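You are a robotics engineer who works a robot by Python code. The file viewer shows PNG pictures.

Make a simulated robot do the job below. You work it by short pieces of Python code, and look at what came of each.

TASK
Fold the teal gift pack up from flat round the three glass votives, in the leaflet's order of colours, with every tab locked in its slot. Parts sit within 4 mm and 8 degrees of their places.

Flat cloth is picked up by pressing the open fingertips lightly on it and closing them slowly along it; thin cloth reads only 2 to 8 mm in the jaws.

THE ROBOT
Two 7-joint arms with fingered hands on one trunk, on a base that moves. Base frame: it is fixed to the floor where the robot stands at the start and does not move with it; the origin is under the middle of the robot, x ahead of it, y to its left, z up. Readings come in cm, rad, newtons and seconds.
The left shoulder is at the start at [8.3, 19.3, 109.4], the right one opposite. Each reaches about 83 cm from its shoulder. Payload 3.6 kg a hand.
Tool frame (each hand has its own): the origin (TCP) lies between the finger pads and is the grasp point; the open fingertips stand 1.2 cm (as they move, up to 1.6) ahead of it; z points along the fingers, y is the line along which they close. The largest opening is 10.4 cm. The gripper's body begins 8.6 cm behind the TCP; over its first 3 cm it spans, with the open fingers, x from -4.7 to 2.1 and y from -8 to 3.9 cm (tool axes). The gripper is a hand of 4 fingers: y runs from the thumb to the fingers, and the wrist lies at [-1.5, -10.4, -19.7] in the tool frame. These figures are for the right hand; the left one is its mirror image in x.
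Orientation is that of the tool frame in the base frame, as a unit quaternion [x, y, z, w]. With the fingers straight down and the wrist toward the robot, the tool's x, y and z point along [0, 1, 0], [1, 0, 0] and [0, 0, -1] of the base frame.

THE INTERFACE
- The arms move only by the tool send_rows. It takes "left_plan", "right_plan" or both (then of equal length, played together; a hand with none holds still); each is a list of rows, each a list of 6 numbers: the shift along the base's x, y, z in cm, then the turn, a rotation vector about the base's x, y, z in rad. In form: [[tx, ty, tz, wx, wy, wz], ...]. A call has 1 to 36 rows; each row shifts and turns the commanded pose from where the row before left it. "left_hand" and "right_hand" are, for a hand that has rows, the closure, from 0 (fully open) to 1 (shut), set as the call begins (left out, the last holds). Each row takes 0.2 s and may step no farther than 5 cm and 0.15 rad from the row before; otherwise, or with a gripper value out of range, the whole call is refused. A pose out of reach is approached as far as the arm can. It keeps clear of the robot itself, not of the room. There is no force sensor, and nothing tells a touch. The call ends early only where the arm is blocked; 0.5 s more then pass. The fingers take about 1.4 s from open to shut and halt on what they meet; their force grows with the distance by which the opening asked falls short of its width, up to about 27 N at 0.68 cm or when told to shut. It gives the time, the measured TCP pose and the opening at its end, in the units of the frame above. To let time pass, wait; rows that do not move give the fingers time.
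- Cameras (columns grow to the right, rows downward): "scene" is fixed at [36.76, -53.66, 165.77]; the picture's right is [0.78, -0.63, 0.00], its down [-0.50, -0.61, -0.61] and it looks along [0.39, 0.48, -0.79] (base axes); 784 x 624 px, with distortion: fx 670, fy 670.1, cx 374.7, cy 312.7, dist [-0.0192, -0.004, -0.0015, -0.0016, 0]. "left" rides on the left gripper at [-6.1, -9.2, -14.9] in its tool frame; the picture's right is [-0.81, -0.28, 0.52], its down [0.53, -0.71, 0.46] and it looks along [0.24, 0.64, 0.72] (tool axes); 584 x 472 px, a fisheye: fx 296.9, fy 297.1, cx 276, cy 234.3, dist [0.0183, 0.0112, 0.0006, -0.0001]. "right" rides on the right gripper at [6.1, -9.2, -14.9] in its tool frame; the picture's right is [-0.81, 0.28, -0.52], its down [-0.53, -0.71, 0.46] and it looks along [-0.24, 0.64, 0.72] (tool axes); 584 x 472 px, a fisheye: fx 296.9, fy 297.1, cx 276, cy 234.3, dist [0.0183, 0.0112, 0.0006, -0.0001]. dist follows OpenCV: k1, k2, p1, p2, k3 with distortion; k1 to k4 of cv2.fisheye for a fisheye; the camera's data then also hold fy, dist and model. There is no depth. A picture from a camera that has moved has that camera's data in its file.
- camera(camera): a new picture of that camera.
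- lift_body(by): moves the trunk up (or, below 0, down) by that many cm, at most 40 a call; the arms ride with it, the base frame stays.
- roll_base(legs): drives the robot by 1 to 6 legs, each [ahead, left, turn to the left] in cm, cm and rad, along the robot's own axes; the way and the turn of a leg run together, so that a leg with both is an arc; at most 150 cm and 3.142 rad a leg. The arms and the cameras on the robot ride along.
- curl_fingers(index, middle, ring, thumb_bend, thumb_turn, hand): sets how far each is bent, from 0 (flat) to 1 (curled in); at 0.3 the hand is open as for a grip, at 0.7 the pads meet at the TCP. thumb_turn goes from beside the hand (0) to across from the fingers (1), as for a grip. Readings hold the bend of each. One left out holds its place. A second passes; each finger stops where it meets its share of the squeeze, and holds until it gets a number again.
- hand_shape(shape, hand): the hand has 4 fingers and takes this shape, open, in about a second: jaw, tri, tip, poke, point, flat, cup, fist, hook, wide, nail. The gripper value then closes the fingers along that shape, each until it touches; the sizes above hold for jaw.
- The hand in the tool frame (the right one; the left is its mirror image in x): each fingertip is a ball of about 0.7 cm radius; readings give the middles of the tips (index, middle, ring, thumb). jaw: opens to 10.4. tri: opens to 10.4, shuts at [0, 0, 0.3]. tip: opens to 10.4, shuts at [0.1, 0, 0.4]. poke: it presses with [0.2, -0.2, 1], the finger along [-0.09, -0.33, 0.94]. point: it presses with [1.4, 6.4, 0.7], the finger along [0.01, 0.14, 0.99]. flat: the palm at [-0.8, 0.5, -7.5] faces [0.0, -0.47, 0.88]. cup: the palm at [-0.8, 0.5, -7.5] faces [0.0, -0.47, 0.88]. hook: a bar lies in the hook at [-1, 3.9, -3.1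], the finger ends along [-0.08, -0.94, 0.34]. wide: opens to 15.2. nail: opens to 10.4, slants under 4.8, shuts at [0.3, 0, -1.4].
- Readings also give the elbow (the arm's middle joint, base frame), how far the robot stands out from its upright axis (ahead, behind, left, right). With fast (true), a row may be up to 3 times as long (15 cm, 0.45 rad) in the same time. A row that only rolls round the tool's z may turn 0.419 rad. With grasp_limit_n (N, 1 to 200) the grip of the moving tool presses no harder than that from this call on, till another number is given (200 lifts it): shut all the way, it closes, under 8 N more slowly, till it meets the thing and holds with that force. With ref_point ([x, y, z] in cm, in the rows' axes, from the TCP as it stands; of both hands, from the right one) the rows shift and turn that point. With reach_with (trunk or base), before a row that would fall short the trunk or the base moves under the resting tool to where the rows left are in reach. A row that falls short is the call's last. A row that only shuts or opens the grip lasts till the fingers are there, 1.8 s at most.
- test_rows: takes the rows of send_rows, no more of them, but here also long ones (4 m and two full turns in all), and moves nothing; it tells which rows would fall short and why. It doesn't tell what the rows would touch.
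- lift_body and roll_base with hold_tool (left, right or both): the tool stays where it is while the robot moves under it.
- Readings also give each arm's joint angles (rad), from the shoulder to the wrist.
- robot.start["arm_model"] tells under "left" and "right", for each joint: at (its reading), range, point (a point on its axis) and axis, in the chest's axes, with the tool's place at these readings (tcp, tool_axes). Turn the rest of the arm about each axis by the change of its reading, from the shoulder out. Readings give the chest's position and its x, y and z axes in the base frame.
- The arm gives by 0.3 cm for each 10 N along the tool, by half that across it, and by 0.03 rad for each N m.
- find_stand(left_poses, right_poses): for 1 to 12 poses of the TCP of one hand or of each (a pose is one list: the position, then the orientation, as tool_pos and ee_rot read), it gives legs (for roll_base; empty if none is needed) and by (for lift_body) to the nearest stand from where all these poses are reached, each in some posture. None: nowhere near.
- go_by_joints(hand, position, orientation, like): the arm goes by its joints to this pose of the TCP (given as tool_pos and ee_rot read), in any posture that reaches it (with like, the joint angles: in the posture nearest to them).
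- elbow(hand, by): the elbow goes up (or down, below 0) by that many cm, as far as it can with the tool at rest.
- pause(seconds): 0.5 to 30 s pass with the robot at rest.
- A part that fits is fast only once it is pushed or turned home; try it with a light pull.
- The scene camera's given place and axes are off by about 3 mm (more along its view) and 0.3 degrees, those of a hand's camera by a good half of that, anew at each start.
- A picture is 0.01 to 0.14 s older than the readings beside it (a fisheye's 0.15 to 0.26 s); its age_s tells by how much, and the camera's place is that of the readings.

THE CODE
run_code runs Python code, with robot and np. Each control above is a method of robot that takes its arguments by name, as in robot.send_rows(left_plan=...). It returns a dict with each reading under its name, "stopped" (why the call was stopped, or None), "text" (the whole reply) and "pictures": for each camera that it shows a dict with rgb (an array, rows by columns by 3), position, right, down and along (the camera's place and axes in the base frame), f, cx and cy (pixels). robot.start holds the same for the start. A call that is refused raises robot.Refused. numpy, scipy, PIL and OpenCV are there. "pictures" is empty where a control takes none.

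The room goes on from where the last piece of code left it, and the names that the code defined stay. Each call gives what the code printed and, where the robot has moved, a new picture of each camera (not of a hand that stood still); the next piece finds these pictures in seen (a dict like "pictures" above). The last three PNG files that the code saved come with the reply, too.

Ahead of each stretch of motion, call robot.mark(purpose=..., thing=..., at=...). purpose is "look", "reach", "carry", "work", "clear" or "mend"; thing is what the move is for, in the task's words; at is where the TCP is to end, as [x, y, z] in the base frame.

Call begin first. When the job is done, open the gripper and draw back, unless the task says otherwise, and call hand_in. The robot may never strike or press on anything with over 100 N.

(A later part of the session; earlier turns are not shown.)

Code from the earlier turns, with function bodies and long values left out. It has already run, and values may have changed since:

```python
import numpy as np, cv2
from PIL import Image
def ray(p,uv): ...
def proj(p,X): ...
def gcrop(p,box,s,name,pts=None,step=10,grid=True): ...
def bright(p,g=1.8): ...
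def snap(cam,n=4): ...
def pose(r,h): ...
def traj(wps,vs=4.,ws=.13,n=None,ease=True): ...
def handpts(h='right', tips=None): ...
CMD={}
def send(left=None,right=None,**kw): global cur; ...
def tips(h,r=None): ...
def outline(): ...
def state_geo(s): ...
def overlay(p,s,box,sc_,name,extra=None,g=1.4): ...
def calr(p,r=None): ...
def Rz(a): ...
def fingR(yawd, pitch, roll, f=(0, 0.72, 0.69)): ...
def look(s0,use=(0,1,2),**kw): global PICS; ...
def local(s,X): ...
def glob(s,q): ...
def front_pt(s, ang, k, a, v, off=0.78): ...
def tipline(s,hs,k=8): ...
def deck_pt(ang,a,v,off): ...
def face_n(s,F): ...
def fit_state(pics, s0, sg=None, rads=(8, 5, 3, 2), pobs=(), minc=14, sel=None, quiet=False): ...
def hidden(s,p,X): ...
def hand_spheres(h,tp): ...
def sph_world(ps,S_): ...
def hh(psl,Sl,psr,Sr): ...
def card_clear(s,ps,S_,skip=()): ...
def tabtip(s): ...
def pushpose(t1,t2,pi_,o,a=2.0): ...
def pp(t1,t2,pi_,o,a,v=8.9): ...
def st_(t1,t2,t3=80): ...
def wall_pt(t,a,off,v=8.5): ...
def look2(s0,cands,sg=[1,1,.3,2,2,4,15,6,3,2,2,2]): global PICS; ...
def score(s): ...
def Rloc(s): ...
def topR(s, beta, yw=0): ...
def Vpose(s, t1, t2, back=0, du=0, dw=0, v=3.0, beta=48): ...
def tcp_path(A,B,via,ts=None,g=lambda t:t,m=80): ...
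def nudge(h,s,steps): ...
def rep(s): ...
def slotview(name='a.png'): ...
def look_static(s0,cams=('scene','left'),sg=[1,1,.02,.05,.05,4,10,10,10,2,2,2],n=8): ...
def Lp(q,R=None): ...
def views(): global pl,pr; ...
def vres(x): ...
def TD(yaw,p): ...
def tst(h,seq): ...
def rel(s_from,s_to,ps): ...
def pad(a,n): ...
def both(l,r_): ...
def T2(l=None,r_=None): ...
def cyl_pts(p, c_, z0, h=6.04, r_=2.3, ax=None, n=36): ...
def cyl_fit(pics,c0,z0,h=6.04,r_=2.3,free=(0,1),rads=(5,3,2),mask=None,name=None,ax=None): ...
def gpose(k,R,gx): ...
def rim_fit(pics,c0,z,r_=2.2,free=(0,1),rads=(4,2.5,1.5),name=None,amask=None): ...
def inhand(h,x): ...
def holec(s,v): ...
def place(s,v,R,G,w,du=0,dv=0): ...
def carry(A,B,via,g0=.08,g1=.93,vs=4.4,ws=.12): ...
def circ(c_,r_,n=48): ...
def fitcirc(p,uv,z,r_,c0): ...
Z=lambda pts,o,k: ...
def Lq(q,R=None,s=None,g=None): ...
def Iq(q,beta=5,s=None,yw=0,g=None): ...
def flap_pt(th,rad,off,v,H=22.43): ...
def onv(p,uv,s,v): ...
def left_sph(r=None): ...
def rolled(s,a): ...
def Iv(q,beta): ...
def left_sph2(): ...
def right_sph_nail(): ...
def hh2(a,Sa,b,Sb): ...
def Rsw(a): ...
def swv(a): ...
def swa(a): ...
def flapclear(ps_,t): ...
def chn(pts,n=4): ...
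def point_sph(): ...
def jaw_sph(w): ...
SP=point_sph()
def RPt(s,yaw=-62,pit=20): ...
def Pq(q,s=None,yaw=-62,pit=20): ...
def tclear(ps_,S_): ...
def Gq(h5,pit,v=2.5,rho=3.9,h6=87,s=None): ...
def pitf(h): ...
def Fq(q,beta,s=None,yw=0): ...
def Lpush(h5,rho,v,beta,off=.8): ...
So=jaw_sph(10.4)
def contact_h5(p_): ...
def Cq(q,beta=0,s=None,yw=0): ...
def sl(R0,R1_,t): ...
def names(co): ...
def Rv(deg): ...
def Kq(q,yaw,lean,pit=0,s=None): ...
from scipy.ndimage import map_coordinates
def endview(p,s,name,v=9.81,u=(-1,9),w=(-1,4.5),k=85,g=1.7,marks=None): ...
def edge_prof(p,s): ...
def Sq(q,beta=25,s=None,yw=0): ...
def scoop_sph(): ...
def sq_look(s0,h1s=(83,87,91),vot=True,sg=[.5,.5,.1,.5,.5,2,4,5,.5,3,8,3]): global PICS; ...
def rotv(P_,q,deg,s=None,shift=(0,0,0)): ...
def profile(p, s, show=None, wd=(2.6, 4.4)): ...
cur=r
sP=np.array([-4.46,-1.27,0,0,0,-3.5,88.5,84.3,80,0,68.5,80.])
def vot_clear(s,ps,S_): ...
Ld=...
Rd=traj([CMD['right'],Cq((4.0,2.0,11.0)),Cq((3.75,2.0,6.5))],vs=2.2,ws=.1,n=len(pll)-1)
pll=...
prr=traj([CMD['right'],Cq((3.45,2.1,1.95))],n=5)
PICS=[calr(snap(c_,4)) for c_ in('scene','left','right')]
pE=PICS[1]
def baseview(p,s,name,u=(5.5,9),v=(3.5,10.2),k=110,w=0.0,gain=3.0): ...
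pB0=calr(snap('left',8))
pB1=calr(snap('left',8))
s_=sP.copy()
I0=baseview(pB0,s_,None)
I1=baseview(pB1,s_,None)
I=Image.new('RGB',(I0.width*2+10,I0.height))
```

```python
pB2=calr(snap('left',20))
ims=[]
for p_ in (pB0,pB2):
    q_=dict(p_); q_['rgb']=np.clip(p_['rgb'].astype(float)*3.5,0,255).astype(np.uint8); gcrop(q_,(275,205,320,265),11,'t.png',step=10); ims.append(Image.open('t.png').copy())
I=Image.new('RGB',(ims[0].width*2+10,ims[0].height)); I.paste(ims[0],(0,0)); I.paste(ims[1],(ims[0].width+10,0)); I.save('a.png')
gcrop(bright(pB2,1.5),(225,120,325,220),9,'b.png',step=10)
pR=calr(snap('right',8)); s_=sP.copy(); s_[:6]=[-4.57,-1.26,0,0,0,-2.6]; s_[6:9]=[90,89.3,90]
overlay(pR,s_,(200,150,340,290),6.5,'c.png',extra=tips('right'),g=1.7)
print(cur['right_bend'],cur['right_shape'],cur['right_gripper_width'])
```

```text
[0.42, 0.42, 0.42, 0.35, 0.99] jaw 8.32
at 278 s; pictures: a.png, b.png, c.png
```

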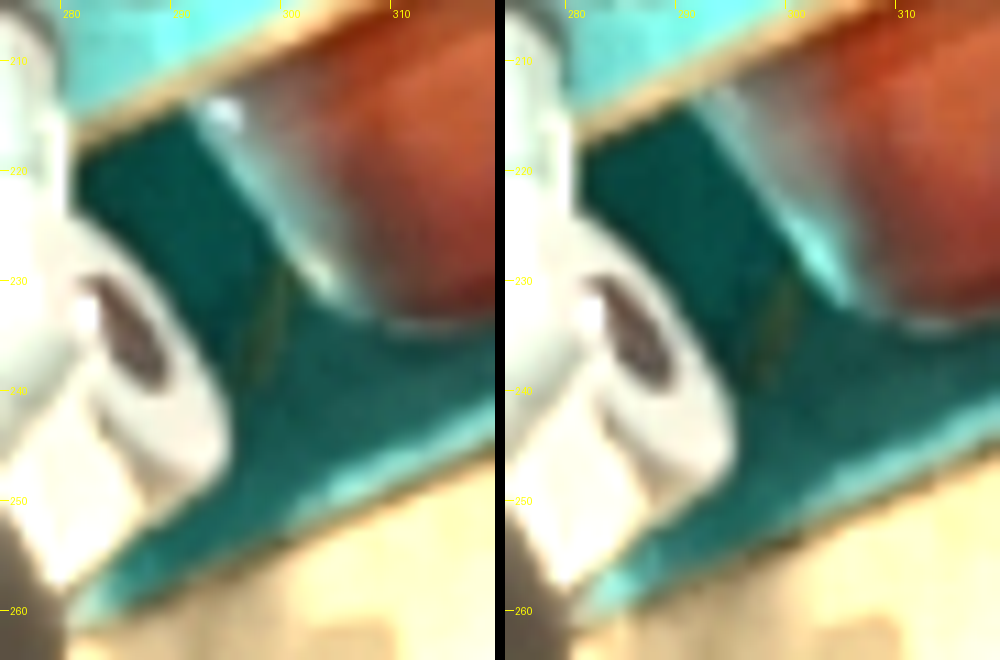

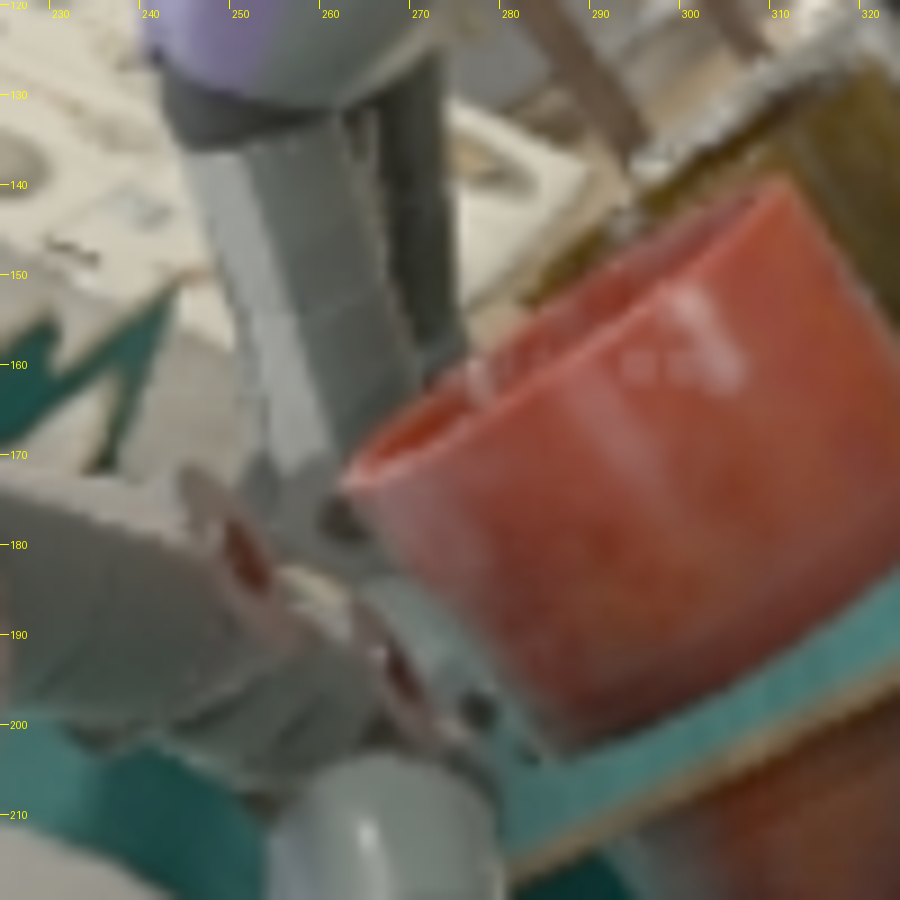

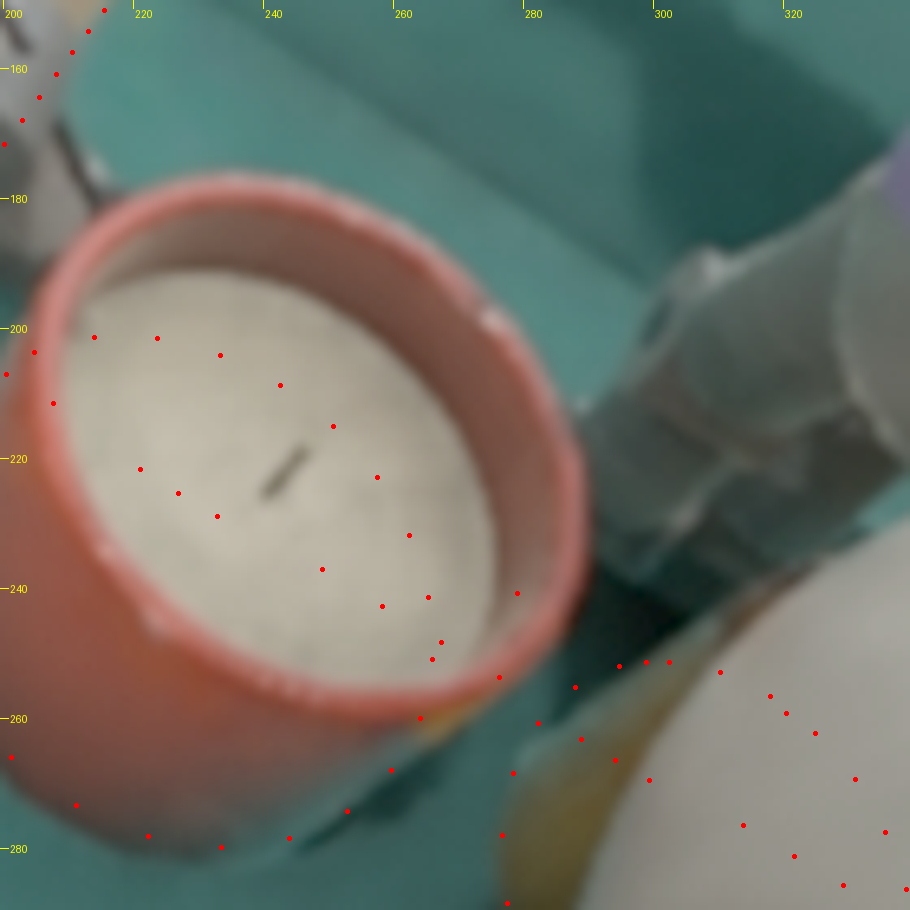

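```python
def onvl(p,uv,s,v):
    d=np.array(ray(p,np.array([uv],float))).reshape(-1,3)[0]; c=local(s,p['position']); dl=Rloc(s).T@d; return c+dl*(v-c[1])/dl[1]
s_=sP.copy(); s_[:6]=[-4.57,-1.26,0,0,0,-2.6]
print('cam',local(s_,pB2['position']).round(1))
for nm,uv,v_ in (('DIP',(277.5,198.5),3.2),('PIP',(262,177),3.3),('front foot',(376,219),9.81),('front top',(353,181),9.81)):
    print(nm,onvl(pB2,uv,s_,v_).round(2))
Pm=pose(cur,'right'); print('tcp',local(s_,Pm[0]).round(2)); print(local(s_,tips('right')).round(2))
gcrop(bright(pB2,1.5),(320,100,420,230),6.5,'b.png',step=10,pts=tips('right'))
r=robot.test_rows(right_plan=[[0,0,0,0,0,0]]); print(r['text'][:300])
```

```text
cam [-4.2 27.8  8.7]
DIP [8.63 3.2  3.05]
PIP [8.54 3.3  5.6 ]
front foot [ 0.05  9.81 -0.06]
front top [0.04 9.81 3.07]
tcp [3.53 1.8  1.8 ]
[[ 7.73  2.27  1.27]
 [ 7.8   0.55  1.37]
 [ 7.86 -1.13  1.84]
 [-0.97  1.87  1.37]]
every row is in reach
right fingertips at the last pose, as now bent (base frame): [[68.2, -23.7, 83.5], [68.4, -25.4, 83.5], [68.6, -27.0, 83.9], [59.7, -24.8, 83.4]]
at 278 s; pictures: scene, b.png
```

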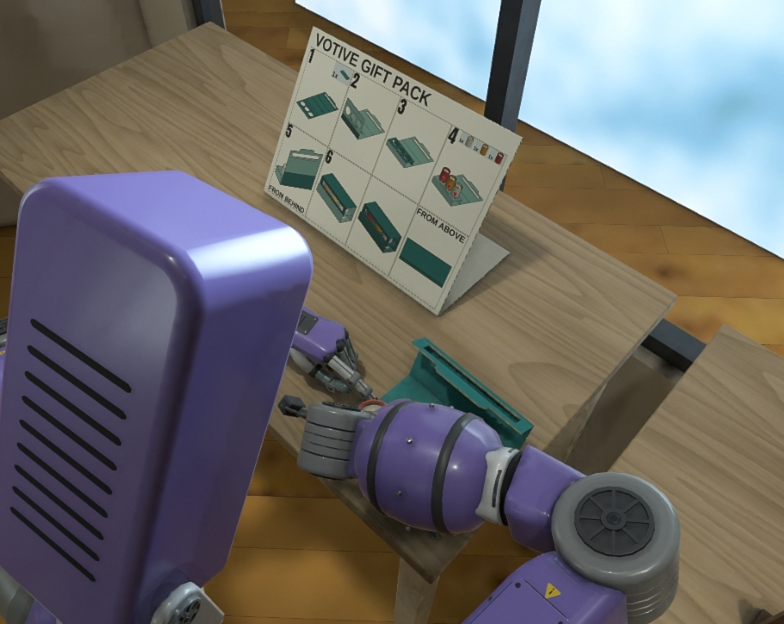

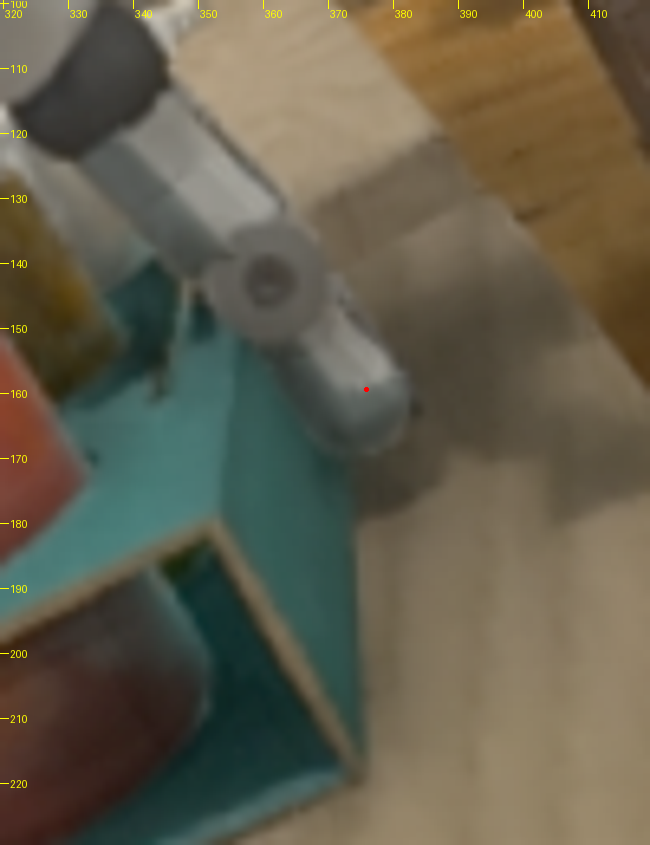

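```python
r=send(right=[CMD['right']]*4,right_hand=0.331)
print(local(sP,tips('left'))[0].round(2),local(sP,tips('right')).round(2),cur['right_fingertips'],cur['right_bend'])
pB3=calr(snap('left',20))
def cmp(ps,name='a.png',box=(275,205,320,265),k=7.5):
    ims=[]
    for p_ in ps:
        q_=dict(p_); q_['rgb']=np.clip(p_['rgb'].astype(float)*3.5,0,255).astype(np.uint8); gcrop(q_,box,k,'t.png',step=10); ims.append(Image.open('t.png').copy())
    I=Image.new('RGB',((ims[0].width+8)*len(ims),ims[0].height))
    for i,m_ in enumerate(ims): I.paste(m_,(i*(ims[0].width+8),0))
    I.save(name)
cmp([pB0,pB2,pB3]); endview(pB3,sP,'b.png',w=(-1,5.5))
```

```text
left pk [ 2.43 12.9   0.72] err [ 0.02 -0.1   0.28] [-0.006 -0.     0.004] q [ 0.92  1.02 -0.46  1.8   2.11 -0.96 -1.21] w 0.0
right pk [-0.81  0.45  1.84] err [ 0.18 -0.18  0.04] [ 0.003  0.003 -0.003] q [ 2.29  0.23 -1.9   2.13 -2.2   1.52 -1.08] w 7.76
stopped None t 279.9
[6.36 9.07 4.05] [[ 7.6   2.53  1.31]
 [ 7.69  0.77  1.45]
 [ 7.68 -0.89  1.86]
 [-0.9   1.91  1.43]] [[0.6, 4.06, 0.52], [-1.16, 4.15, 0.38], [-2.81, 4.15, -0.04], [-0.04, -4.44, 0.42]] [0.44, 0.44, 0.44, 0.37, 0.99]
at 280 s; pictures: scene, left, t.png, a.png, b.png
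```

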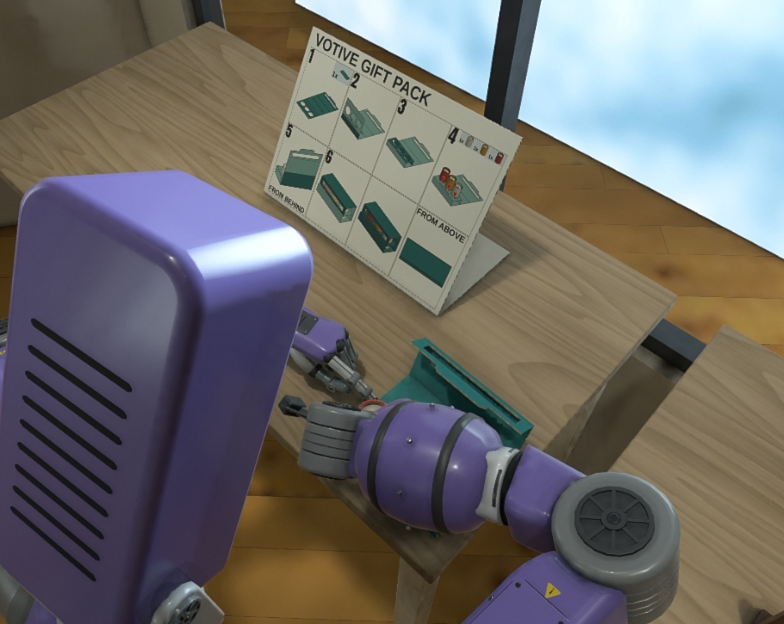

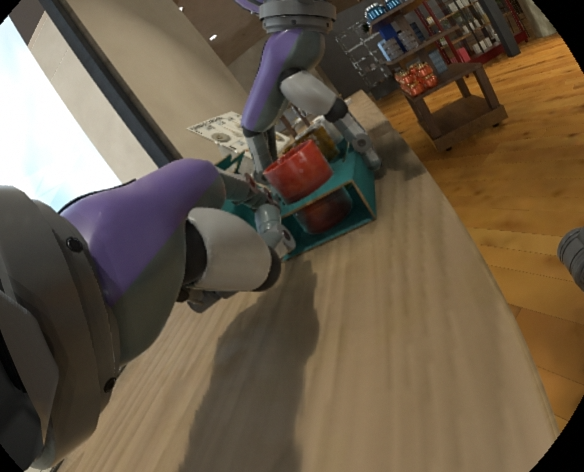

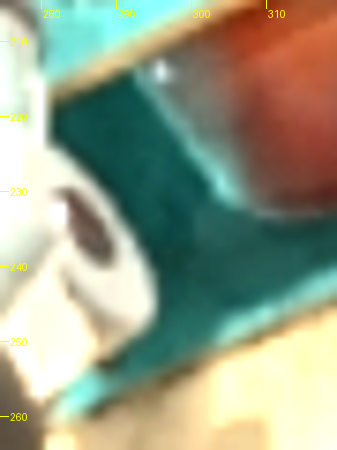

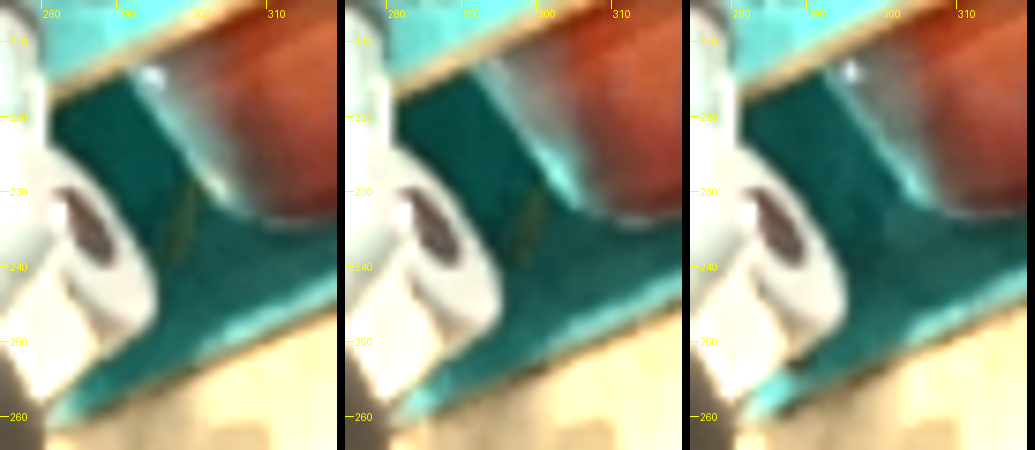

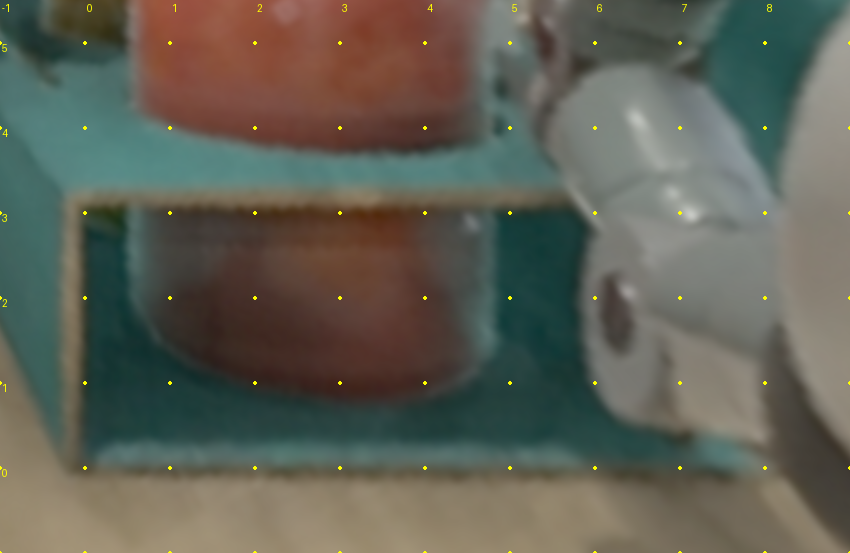

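```python
pll=nudge('left',sP,[(0,.03,-.25),(0,.07,-.5),(0,.1,-.68),(0,.1,-.68)])
r=send(left=pll)
print(local(sP,tips('left'))[0].round(2))
pB4=calr(snap('left',12)); cmp([pB3,pB4],k=10); endview(pB4,sP,'b.png',w=(-1,5.5))
```

```text
left pk [ 2.38 12.92  0.17] err [-0.04 -0.19  0.41] [-0.013 -0.003 -0.   ] q [ 0.9   1.01 -0.45  1.78  2.12 -0.97 -1.24] w 0.0
right pk [-0.82  0.45  1.84] err [ 0.17 -0.18  0.04] [ 0.003  0.003 -0.003] q [ 2.29  0.23 -1.9   2.13 -2.2   1.52 -1.08] w 7.76
stopped None t 281.0
[6.31 8.96 3.82]
at 281 s; pictures: scene, left, t.png, a.png, b.png
```

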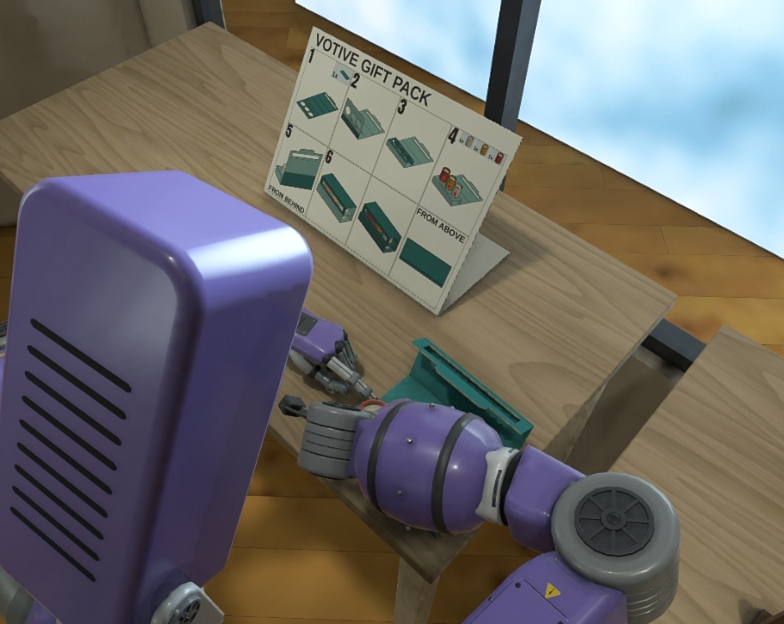

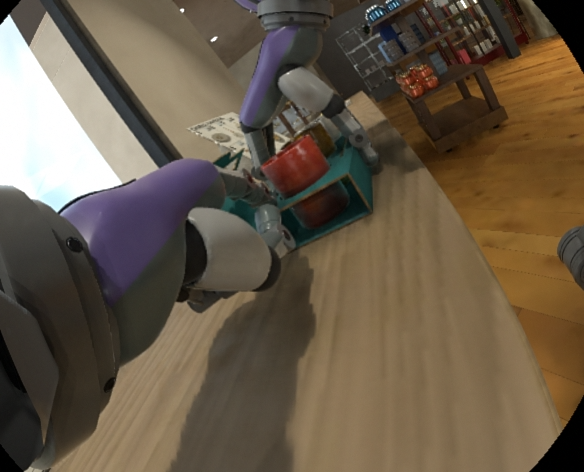

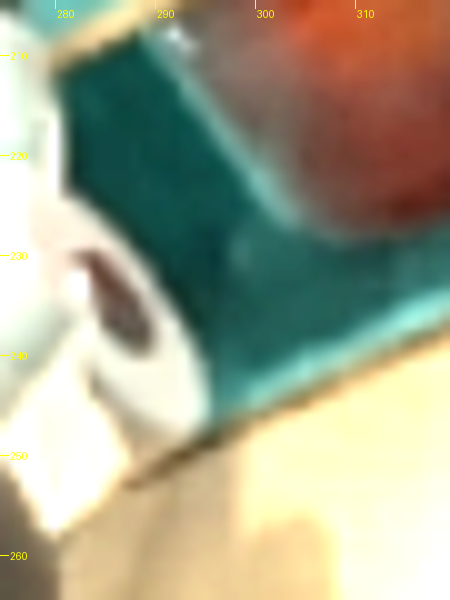

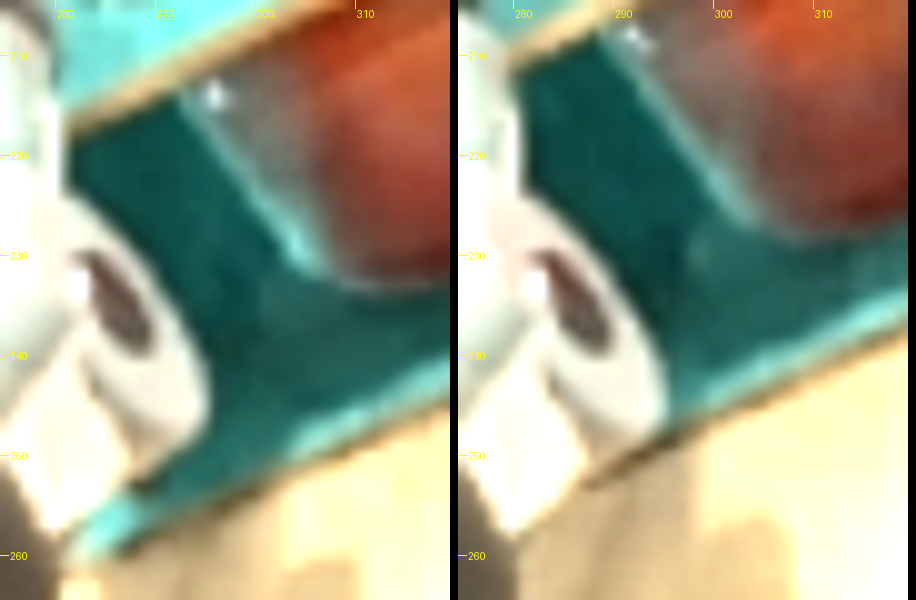

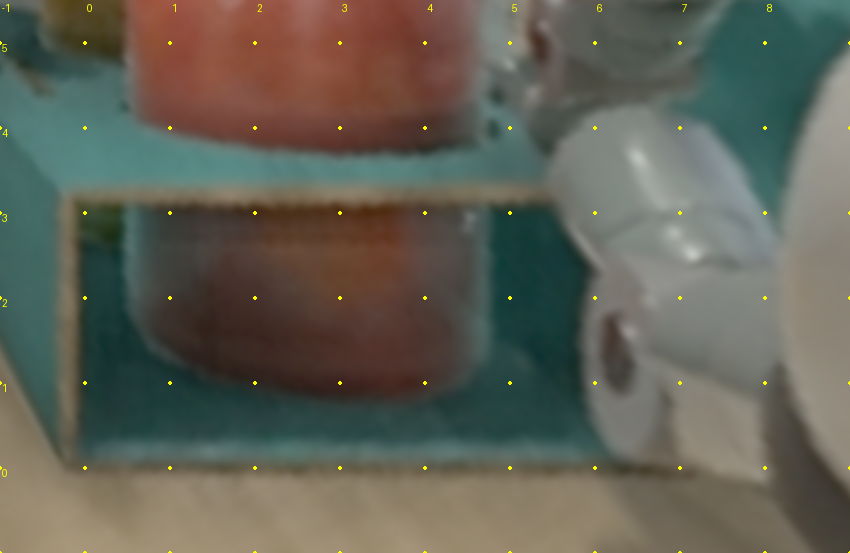

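```python
sP=np.array([-4.57,-1.26,0,0,0,-2.7,90,90,90,0,68.5,80.])
La0=CMD['left']; pll=nudge('left',sP,[(0,.04,-.3),(0,.05,-.35),(0,0,.2)])+[Pq((6.4,9.2,4.0),yaw=-72,pit=31),Pq((6.3,9.25,4.6),yaw=-72,pit=31),Pq((6.25,9.25,4.9),yaw=-72,pit=31)]
Ra0=CMD['right']; Ra1=Cq((3.75,2.0,10.5)); Ra2=Cq((7.5,3.5,15.0),8)
prr=[Ra0]*3+traj([Ra0,Ra1,Ra2],vs=2.6,ws=.12)
pll,prr=both(pll,prr)
robot.mark(purpose='clear',thing='tray of the gift pack',at=Ra2[0].round(1).tolist())
r=send(left=pll,right=prr,right_hand=0.0)
sQ=sq_look(sP,h1s=(88,91),sg=[.5,.5,.05,.3,.3,2,4,5,.5,2,4,3])
endview(PICS[1],sQ,'b.png',w=(-1,5.5)); print(local(sQ,tips('left'))[0].round(2))
```

```text
left pk [ 2.1  13.25  1.66] err [ 0.04  0.08 -0.08] [-0.002  0.001  0.   ] q [ 0.91  1.06 -0.45  1.83  2.13 -0.95 -1.19] w 9.61
right pk [ 3.3   1.58 15.1 ] err [ 0.22 -0.3   0.1 ] [-0.002  0.    -0.002] q [ 2.48  0.27 -1.65  1.86 -1.76  1.52 -1.49] w 9.77
stopped None t 284.1
score 197 pos [-4.46 -1.23  0.02] rot [ 0.2 -0.1 -2.4] H [90.  89.2 88.  -0.4 69.3 79.4]
[ 64.32 -20.26  88.05   2.2 ] [19] med 0.21
    [4.1  6.09 5.96]
[ 64.86 -26.25  88.05   2.2 ] [34] med 0.31
    [4.15 0.07 5.98]
[ 65.27 -32.37  88.05   2.2 ] [48] med 0.27
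    [ 4.05 -6.07  6.  ]
[6.3  9.18 4.85]
at 286 s; pictures: scene, right, left, b.png
```

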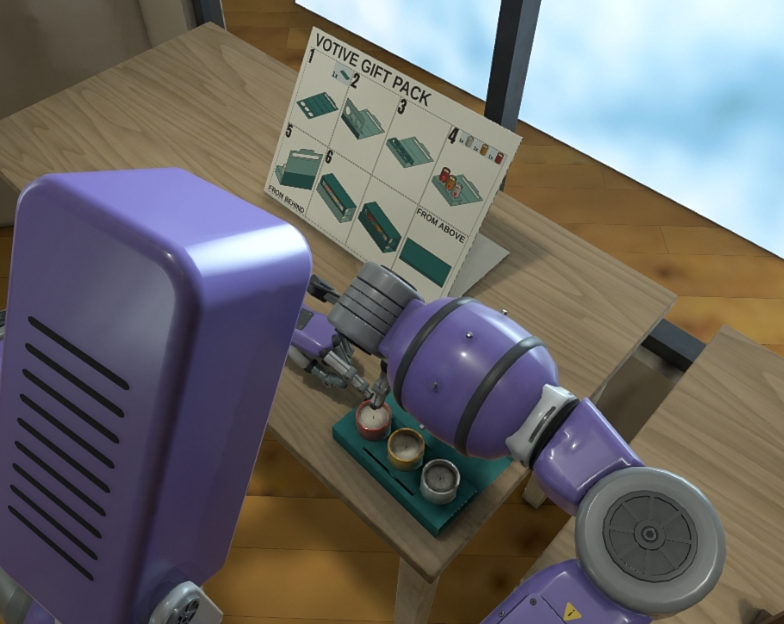

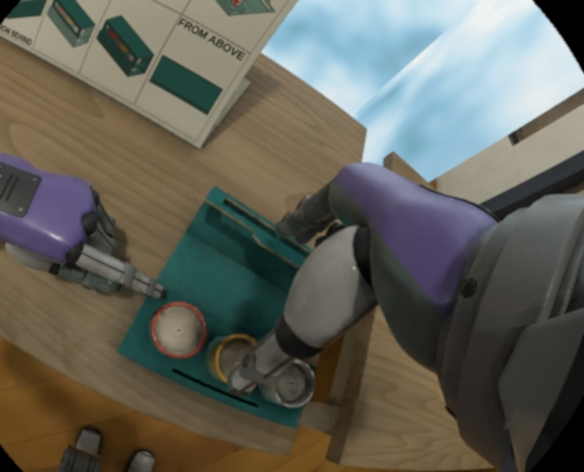

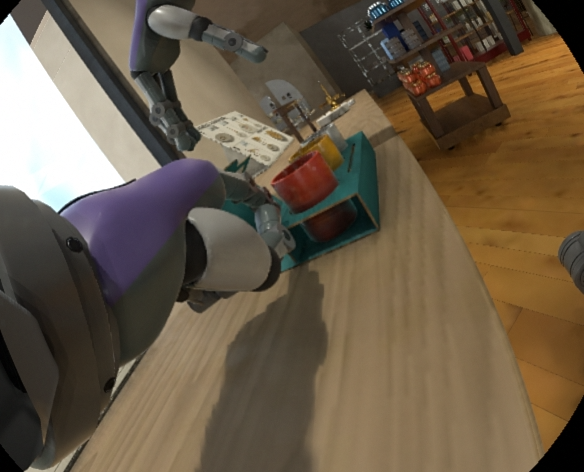

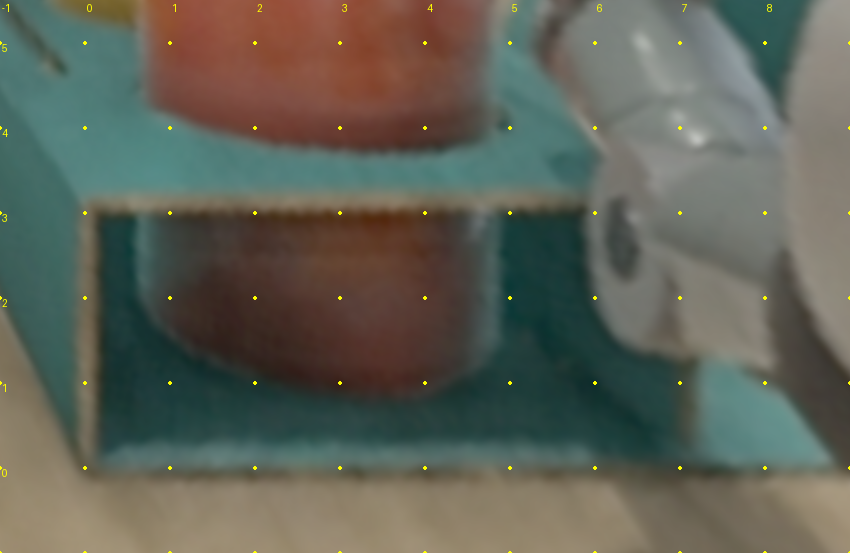

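```python
sP=np.array([-4.5,-1.25,0,0,0,-2.5,90,89.7,90,0,68.8,80.])
robot.mark(purpose='reach',thing='back wall of the gift pack',at=Sq((17.1,6.8,1.0))[0].round(1).tolist())
r=robot.hand_shape(shape='hook',hand='right'); cur=r; print(cur['right_fingertips'],cur['right_bend'])
r=robot.curl_fingers(index=.7,middle=.7,ring=.7,thumb_turn=0,hand='right'); cur=r; print(cur['right_fingertips'],cur['right_bend'])
```

```text
[[0.8, 3.44, -1.63], [-1.0, 3.81, -0.89], [-2.72, 3.4, -1.38], [4.86, 4.97, -4.14]] [0.59, 0.51, 0.54, 0.34, 0.18]
[[0.75, 2.14, -0.95], [-1.2, 2.25, -0.26], [-2.8, 1.84, -0.67], [5.03, 5.09, -4.55]] [0.7, 0.62, 0.66, 0.75, 0.11]
at 289 s; pictures: scene, right
```

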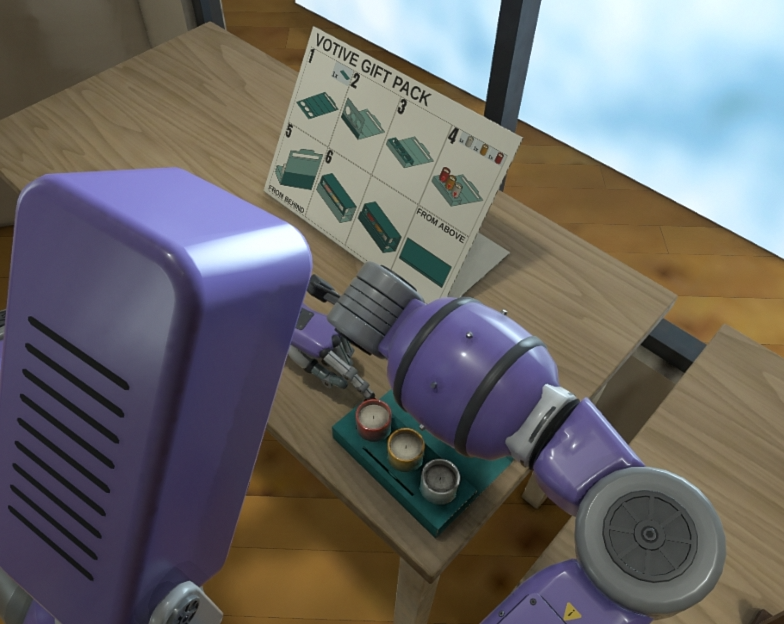

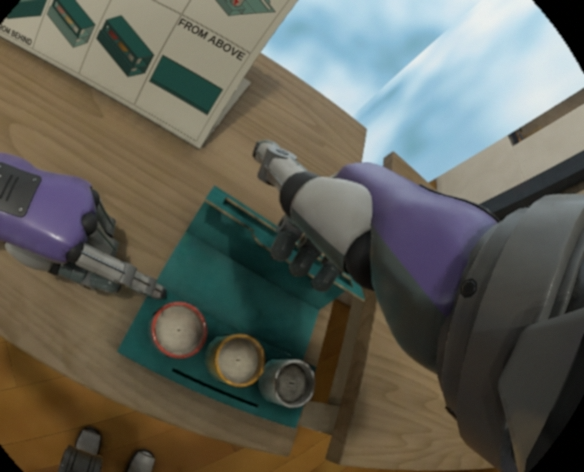

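```python
Lb=[CMD['left']]*3+[Pq(q,yaw=-72,pit=31) for q in ((6.15,9.2,4.5),(6.1,9.2,4.0),(6.1,9.25,3.55),(6.1,9.3,3.15))]
Rb1=Cq((14.0,4.5,14.5),17); Rb2=Sq((20.3,6.0,11.0),25); Rb3=Sq((20.3,6.6,7.0),25)
prr=traj([CMD['right'],Rb1,Rb2,Rb3],vs=2.4,ws=.1)
Lb,prr=both(Lb,prr)
def scoop_sph():
    S_=[tuple(a) for a in handpts('right')[:6]]+[(3.5,-11,-17,1.2)]
    for x_,z_ in ((.6,.36),(-1.1,.4),(-2.65,0)): S_+=chn([(x_,2.2,-7.5,1.0),(x_,3.05,-3.9,.95),(x_,1.65,-1.4,.82),(x_,.7,z_,.7)])
    t_=np.array(cur['right_fingertips'][3]); S_+=chn([(.5,-3,-10,1.7),(4.0,-.3,-7.6,1.45),(4.9,3,-5.7,1.1),(*t_,.8)])
    return np.array(S_,float)
SS=scoop_sph()
print([card_clear(sP,b,SS)[0] for b in prr],min(hh2(b,SS,a,SP)[0] for a,b in zip(Lb,prr)))
T2(Lb,prr)
r=send(left=Lb,right=prr)
print(cur['right_fingertips'],cur['right_bend']); print(local(sP,tips('left'))[0].round(2),local(sP,tips('right')).round(2))
sQ=sq_look(sP,h1s=(90,),vot=False,sg=[.5,.5,.05,.3,.3,2,.5,.5,.5,2,4,3])
Image.fromarray(bright(PICS[2],1.3)['rgb']).resize((876,708),Image.BICUBIC).save('c.png')
```

```text
[6.8, 5.9, 4.8, 4.1, 4.1, 4.5, 4.8, 4.3, 2.7, 1.9, 1.7] 8.6
every row is in reach
left pk [ 1.8  13.26  0.37] err [-0.13  0.01  0.38] [-0.013 -0.005 -0.004] q [ 0.87  1.03 -0.44  1.81  2.13 -0.95 -1.24] w 0.0
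right pk [15.55  3.37  7.77] err [-0.02 -0.51  0.11] [ 0.001  0.002 -0.003] q [ 2.23 -0.03 -1.66  0.88 -1.62  1.44 -2.18] w 6.7
stopped None t 291.6
[[0.52, -0.41, -0.28], [-1.09, 0.72, 0.35], [-2.79, 0.73, -0.02], [5.03, 5.09, -4.55]] [0.75, 0.7, 0.7, 0.75, 0.11]
[6.   9.15 3.91] [[19.58  6.01  8.2 ]
 [20.33  4.4   7.15]
 [20.5   2.7   7.48]
 [26.39 10.5   9.74]]
score 272 pos [-4.62 -1.25  0.11] rot [ 0.   0.2 -2.8] H [90.1 88.8 90.3  0.3 68.2 80. ]
at 292 s; pictures: scene, right, left, c.png
```

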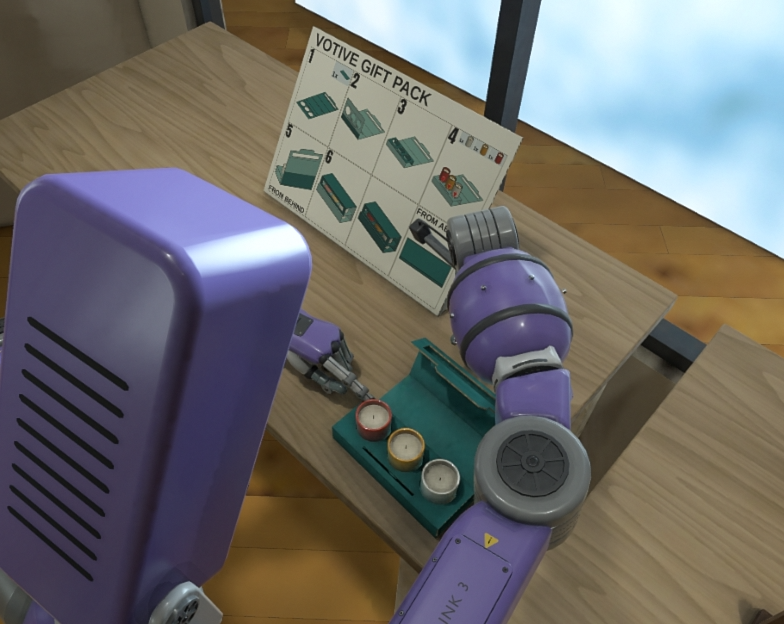

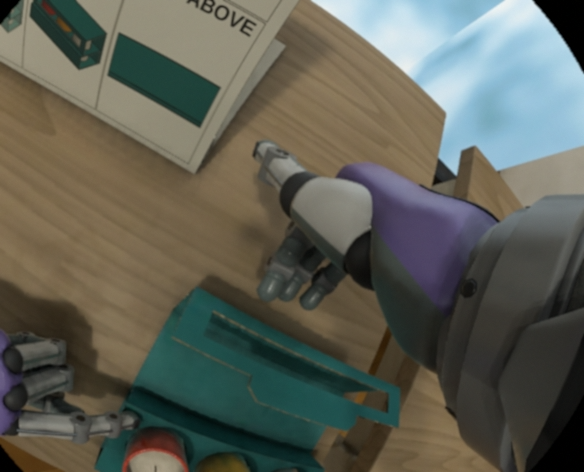

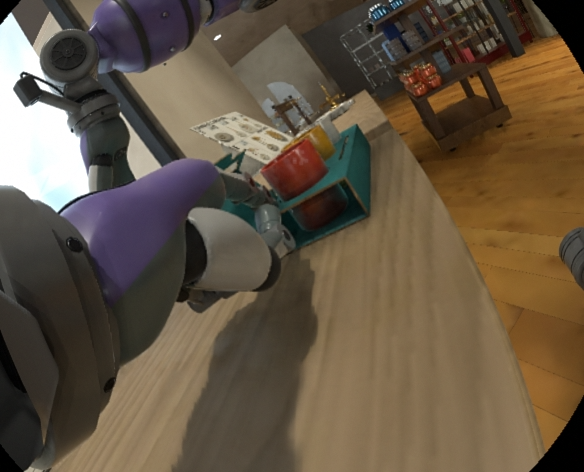

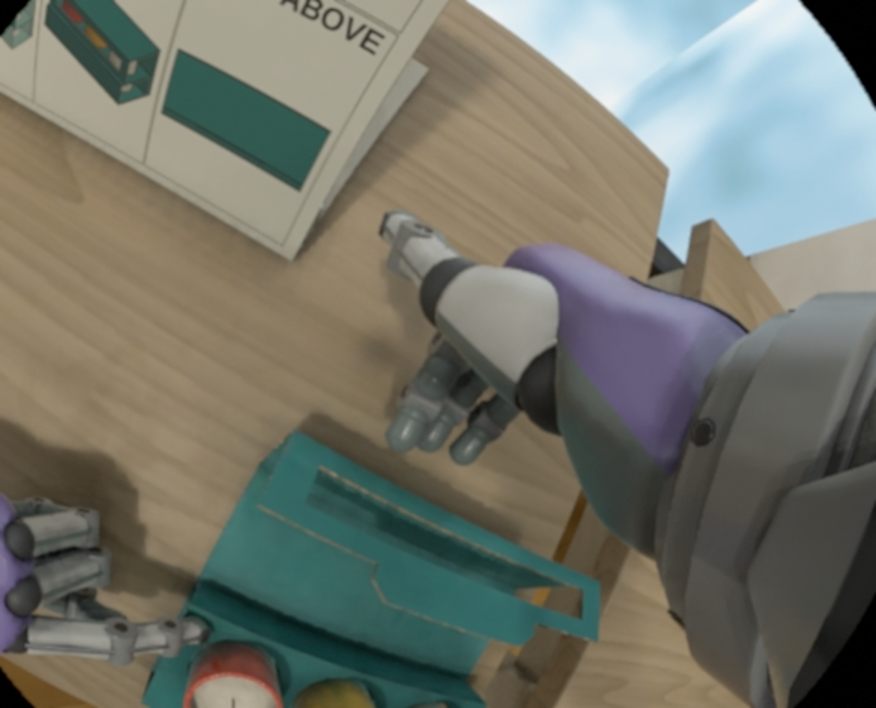

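```python
r=robot.curl_fingers(index=.7,hand='right'); cur=r; print(cur['right_fingertips'],cur['right_bend'])
sP=np.array([-4.58,-1.25,0,0,0,-2.7,90,89.7,90,0,68.5,80.])
er=np.array([-.1,.3,.1])
S1=Sq(np.array((19.6,7.3,3.8))+er); S2=Sq(np.array((18.2,7.5,1.6))+er); S3=Sq(np.array((17.0,7.5,1.0))+er)
prr=traj([CMD['right'],S1,S2,S3],vs=2.0,ws=.1)
print([card_clear(sP,b,SS)[0] for b in prr],min(hh2(b,SS,CMD['left'],SP)[0] for b in prr))
if abs(cur['right_fingertips'][0][1]-.7)<.4:
    r=send(right=prr); print(cur['right_fingertips'],cur['right_bend']); print(local(sP,tips('right')).round(2))
    sQ=sq_look(sP,h1s=(90,),vot=False,sg=[.5,.5,.05,.3,.3,2,.5,.5,.5,2,4,3]); print(local(sQ,tips('right')).round(2))
```

```text
[[0.61, 0.78, 0.38], [-1.09, 0.72, 0.35], [-2.79, 0.73, -0.02], [5.03, 5.09, -4.55]] [0.7, 0.7, 0.7, 0.75, 0.11]
[1.7, 1.6, 1.7, 1.7, 1.3, 0.7, 0.3] 9.6
left pk [ 2.03 13.04  0.4 ] err [ 0.11 -0.21  0.41] [-0.014 -0.005 -0.002] q [ 0.88  1.04 -0.44  1.81  2.14 -0.95 -1.23] w 9.6
right pk [12.3   5.05  1.83] err [ 0.12 -0.12  0.07] [-0.     0.     0.002] q [ 2.14  0.01 -1.68  1.08 -1.72  1.38 -2.  ] w 6.43
stopped None t 294.5
[[0.61, 0.78, 0.38], [-1.09, 0.72, 0.35], [-2.79, 0.73, -0.02], [5.03, 5.09, -4.55]] [0.7, 0.7, 0.7, 0.75, 0.11]
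[[17.11  7.7   1.16]
 [17.07  6.    1.21]
 [17.24  4.3   1.54]
 [23.09 12.13  3.8 ]]
score 213 pos [-4.55 -1.26  0.03] rot [-0.1 -0.2 -2.7] H [90.2 88.9 98.8  0.1 68.9 80.9]
[[17.08  7.7   1.09]
 [17.05  6.    1.14]
 [17.22  4.3   1.47]
 [23.07 12.13  3.72]]
at 294 s; pictures: scene, right, left
```

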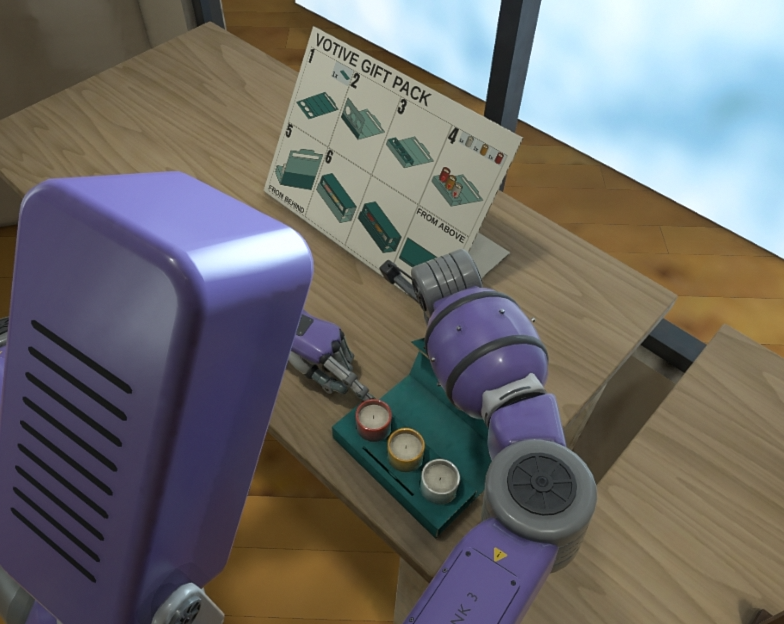

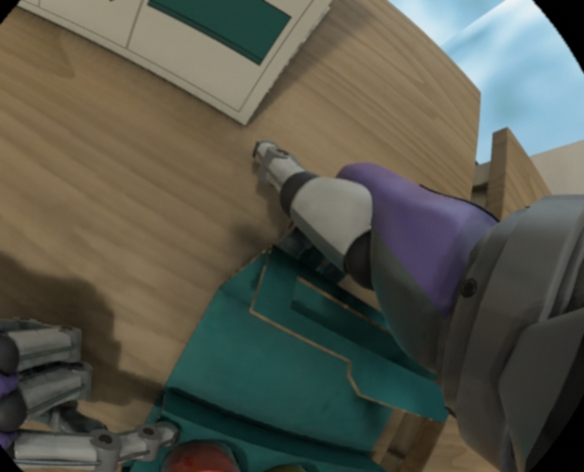

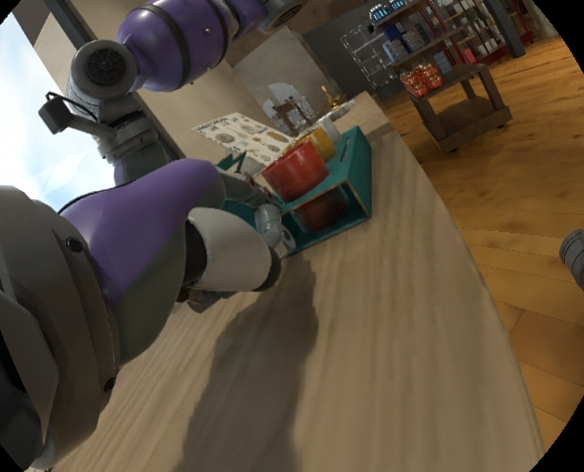

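```python
def Aq(ang,R,v=7.8,beta=25): a=np.radians(ang); return Sq((8.18+R*np.cos(a),v,-.1+R*np.sin(a)),beta)
arc=[CMD['right'],Sq((16.2,7.8,.85)),Sq((15.7,7.8,.8))]+[Aq(a_,R_) for a_,R_ in ((9,7.55),(13,7.58),(18,7.6),(24,7.63),(30,7.66),(36,7.68))]
full=arc+[Aq(a_,7.7) for a_ in range(44,108,8)]
print(min(hh2(b,SS,CMD['left'],SP)[0] for b in full),min(vot_clear(sP,b,SS) for b in full)); T2(None,full)
robot.mark(purpose='work',thing='back wall of the gift pack',at=Aq(104,7.7)[0].round(1).tolist())
r=send(right=arc)
s_=sP.copy()
sQ=look2(s_,[{9:a_,10:b_} for a_,b_ in ((5,72),(15,80),(22,80),(28,76),(33,72))],sg=[.5,.5,.05,.3,.3,2,.5,.5,.5,8,8,3])
q_=local(sQ,tips('right')); print(q_.round(2),np.hypot(q_[:,0]-8.18,q_[:,2]+.1).round(2),np.degrees(np.arctan2(q_[:,2]+.1,q_[:,0]-8.18)).round(1))
overlay(PICS[0],sQ,(300,300,540,540),3.6,'a.png')
```

```text
2.3 0.8
every row is in reach
left pk [ 2.   13.03  0.4 ] err [ 0.07 -0.23  0.41] [-0.016 -0.005 -0.007] q [ 0.88  1.04 -0.44  1.82  2.14 -0.95 -1.23] w 9.6
right pk [9.87 5.   5.05] err [ 0.2  -0.29 -0.02] [-0.001 -0.004  0.003] q [ 2.2   0.06 -1.65  1.24 -1.7   1.44 -1.9 ] w 6.38
stopped None t 296.6
score 258 pos [-4.52 -1.27 -0.04] rot [-0.  -0.  -2.3] H [89.9 89.3 90.  26.7 78.5 78.6]
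[[14.71  7.57  4.39]
 [14.7   5.75  4.25]
 [14.79  4.06  4.81]
 [20.67 11.86  7.08]] [ 7.93  7.84  8.23 14.41] [34.5 33.7 36.6 29.9]
at 297 s; pictures: scene, right, a.png
```

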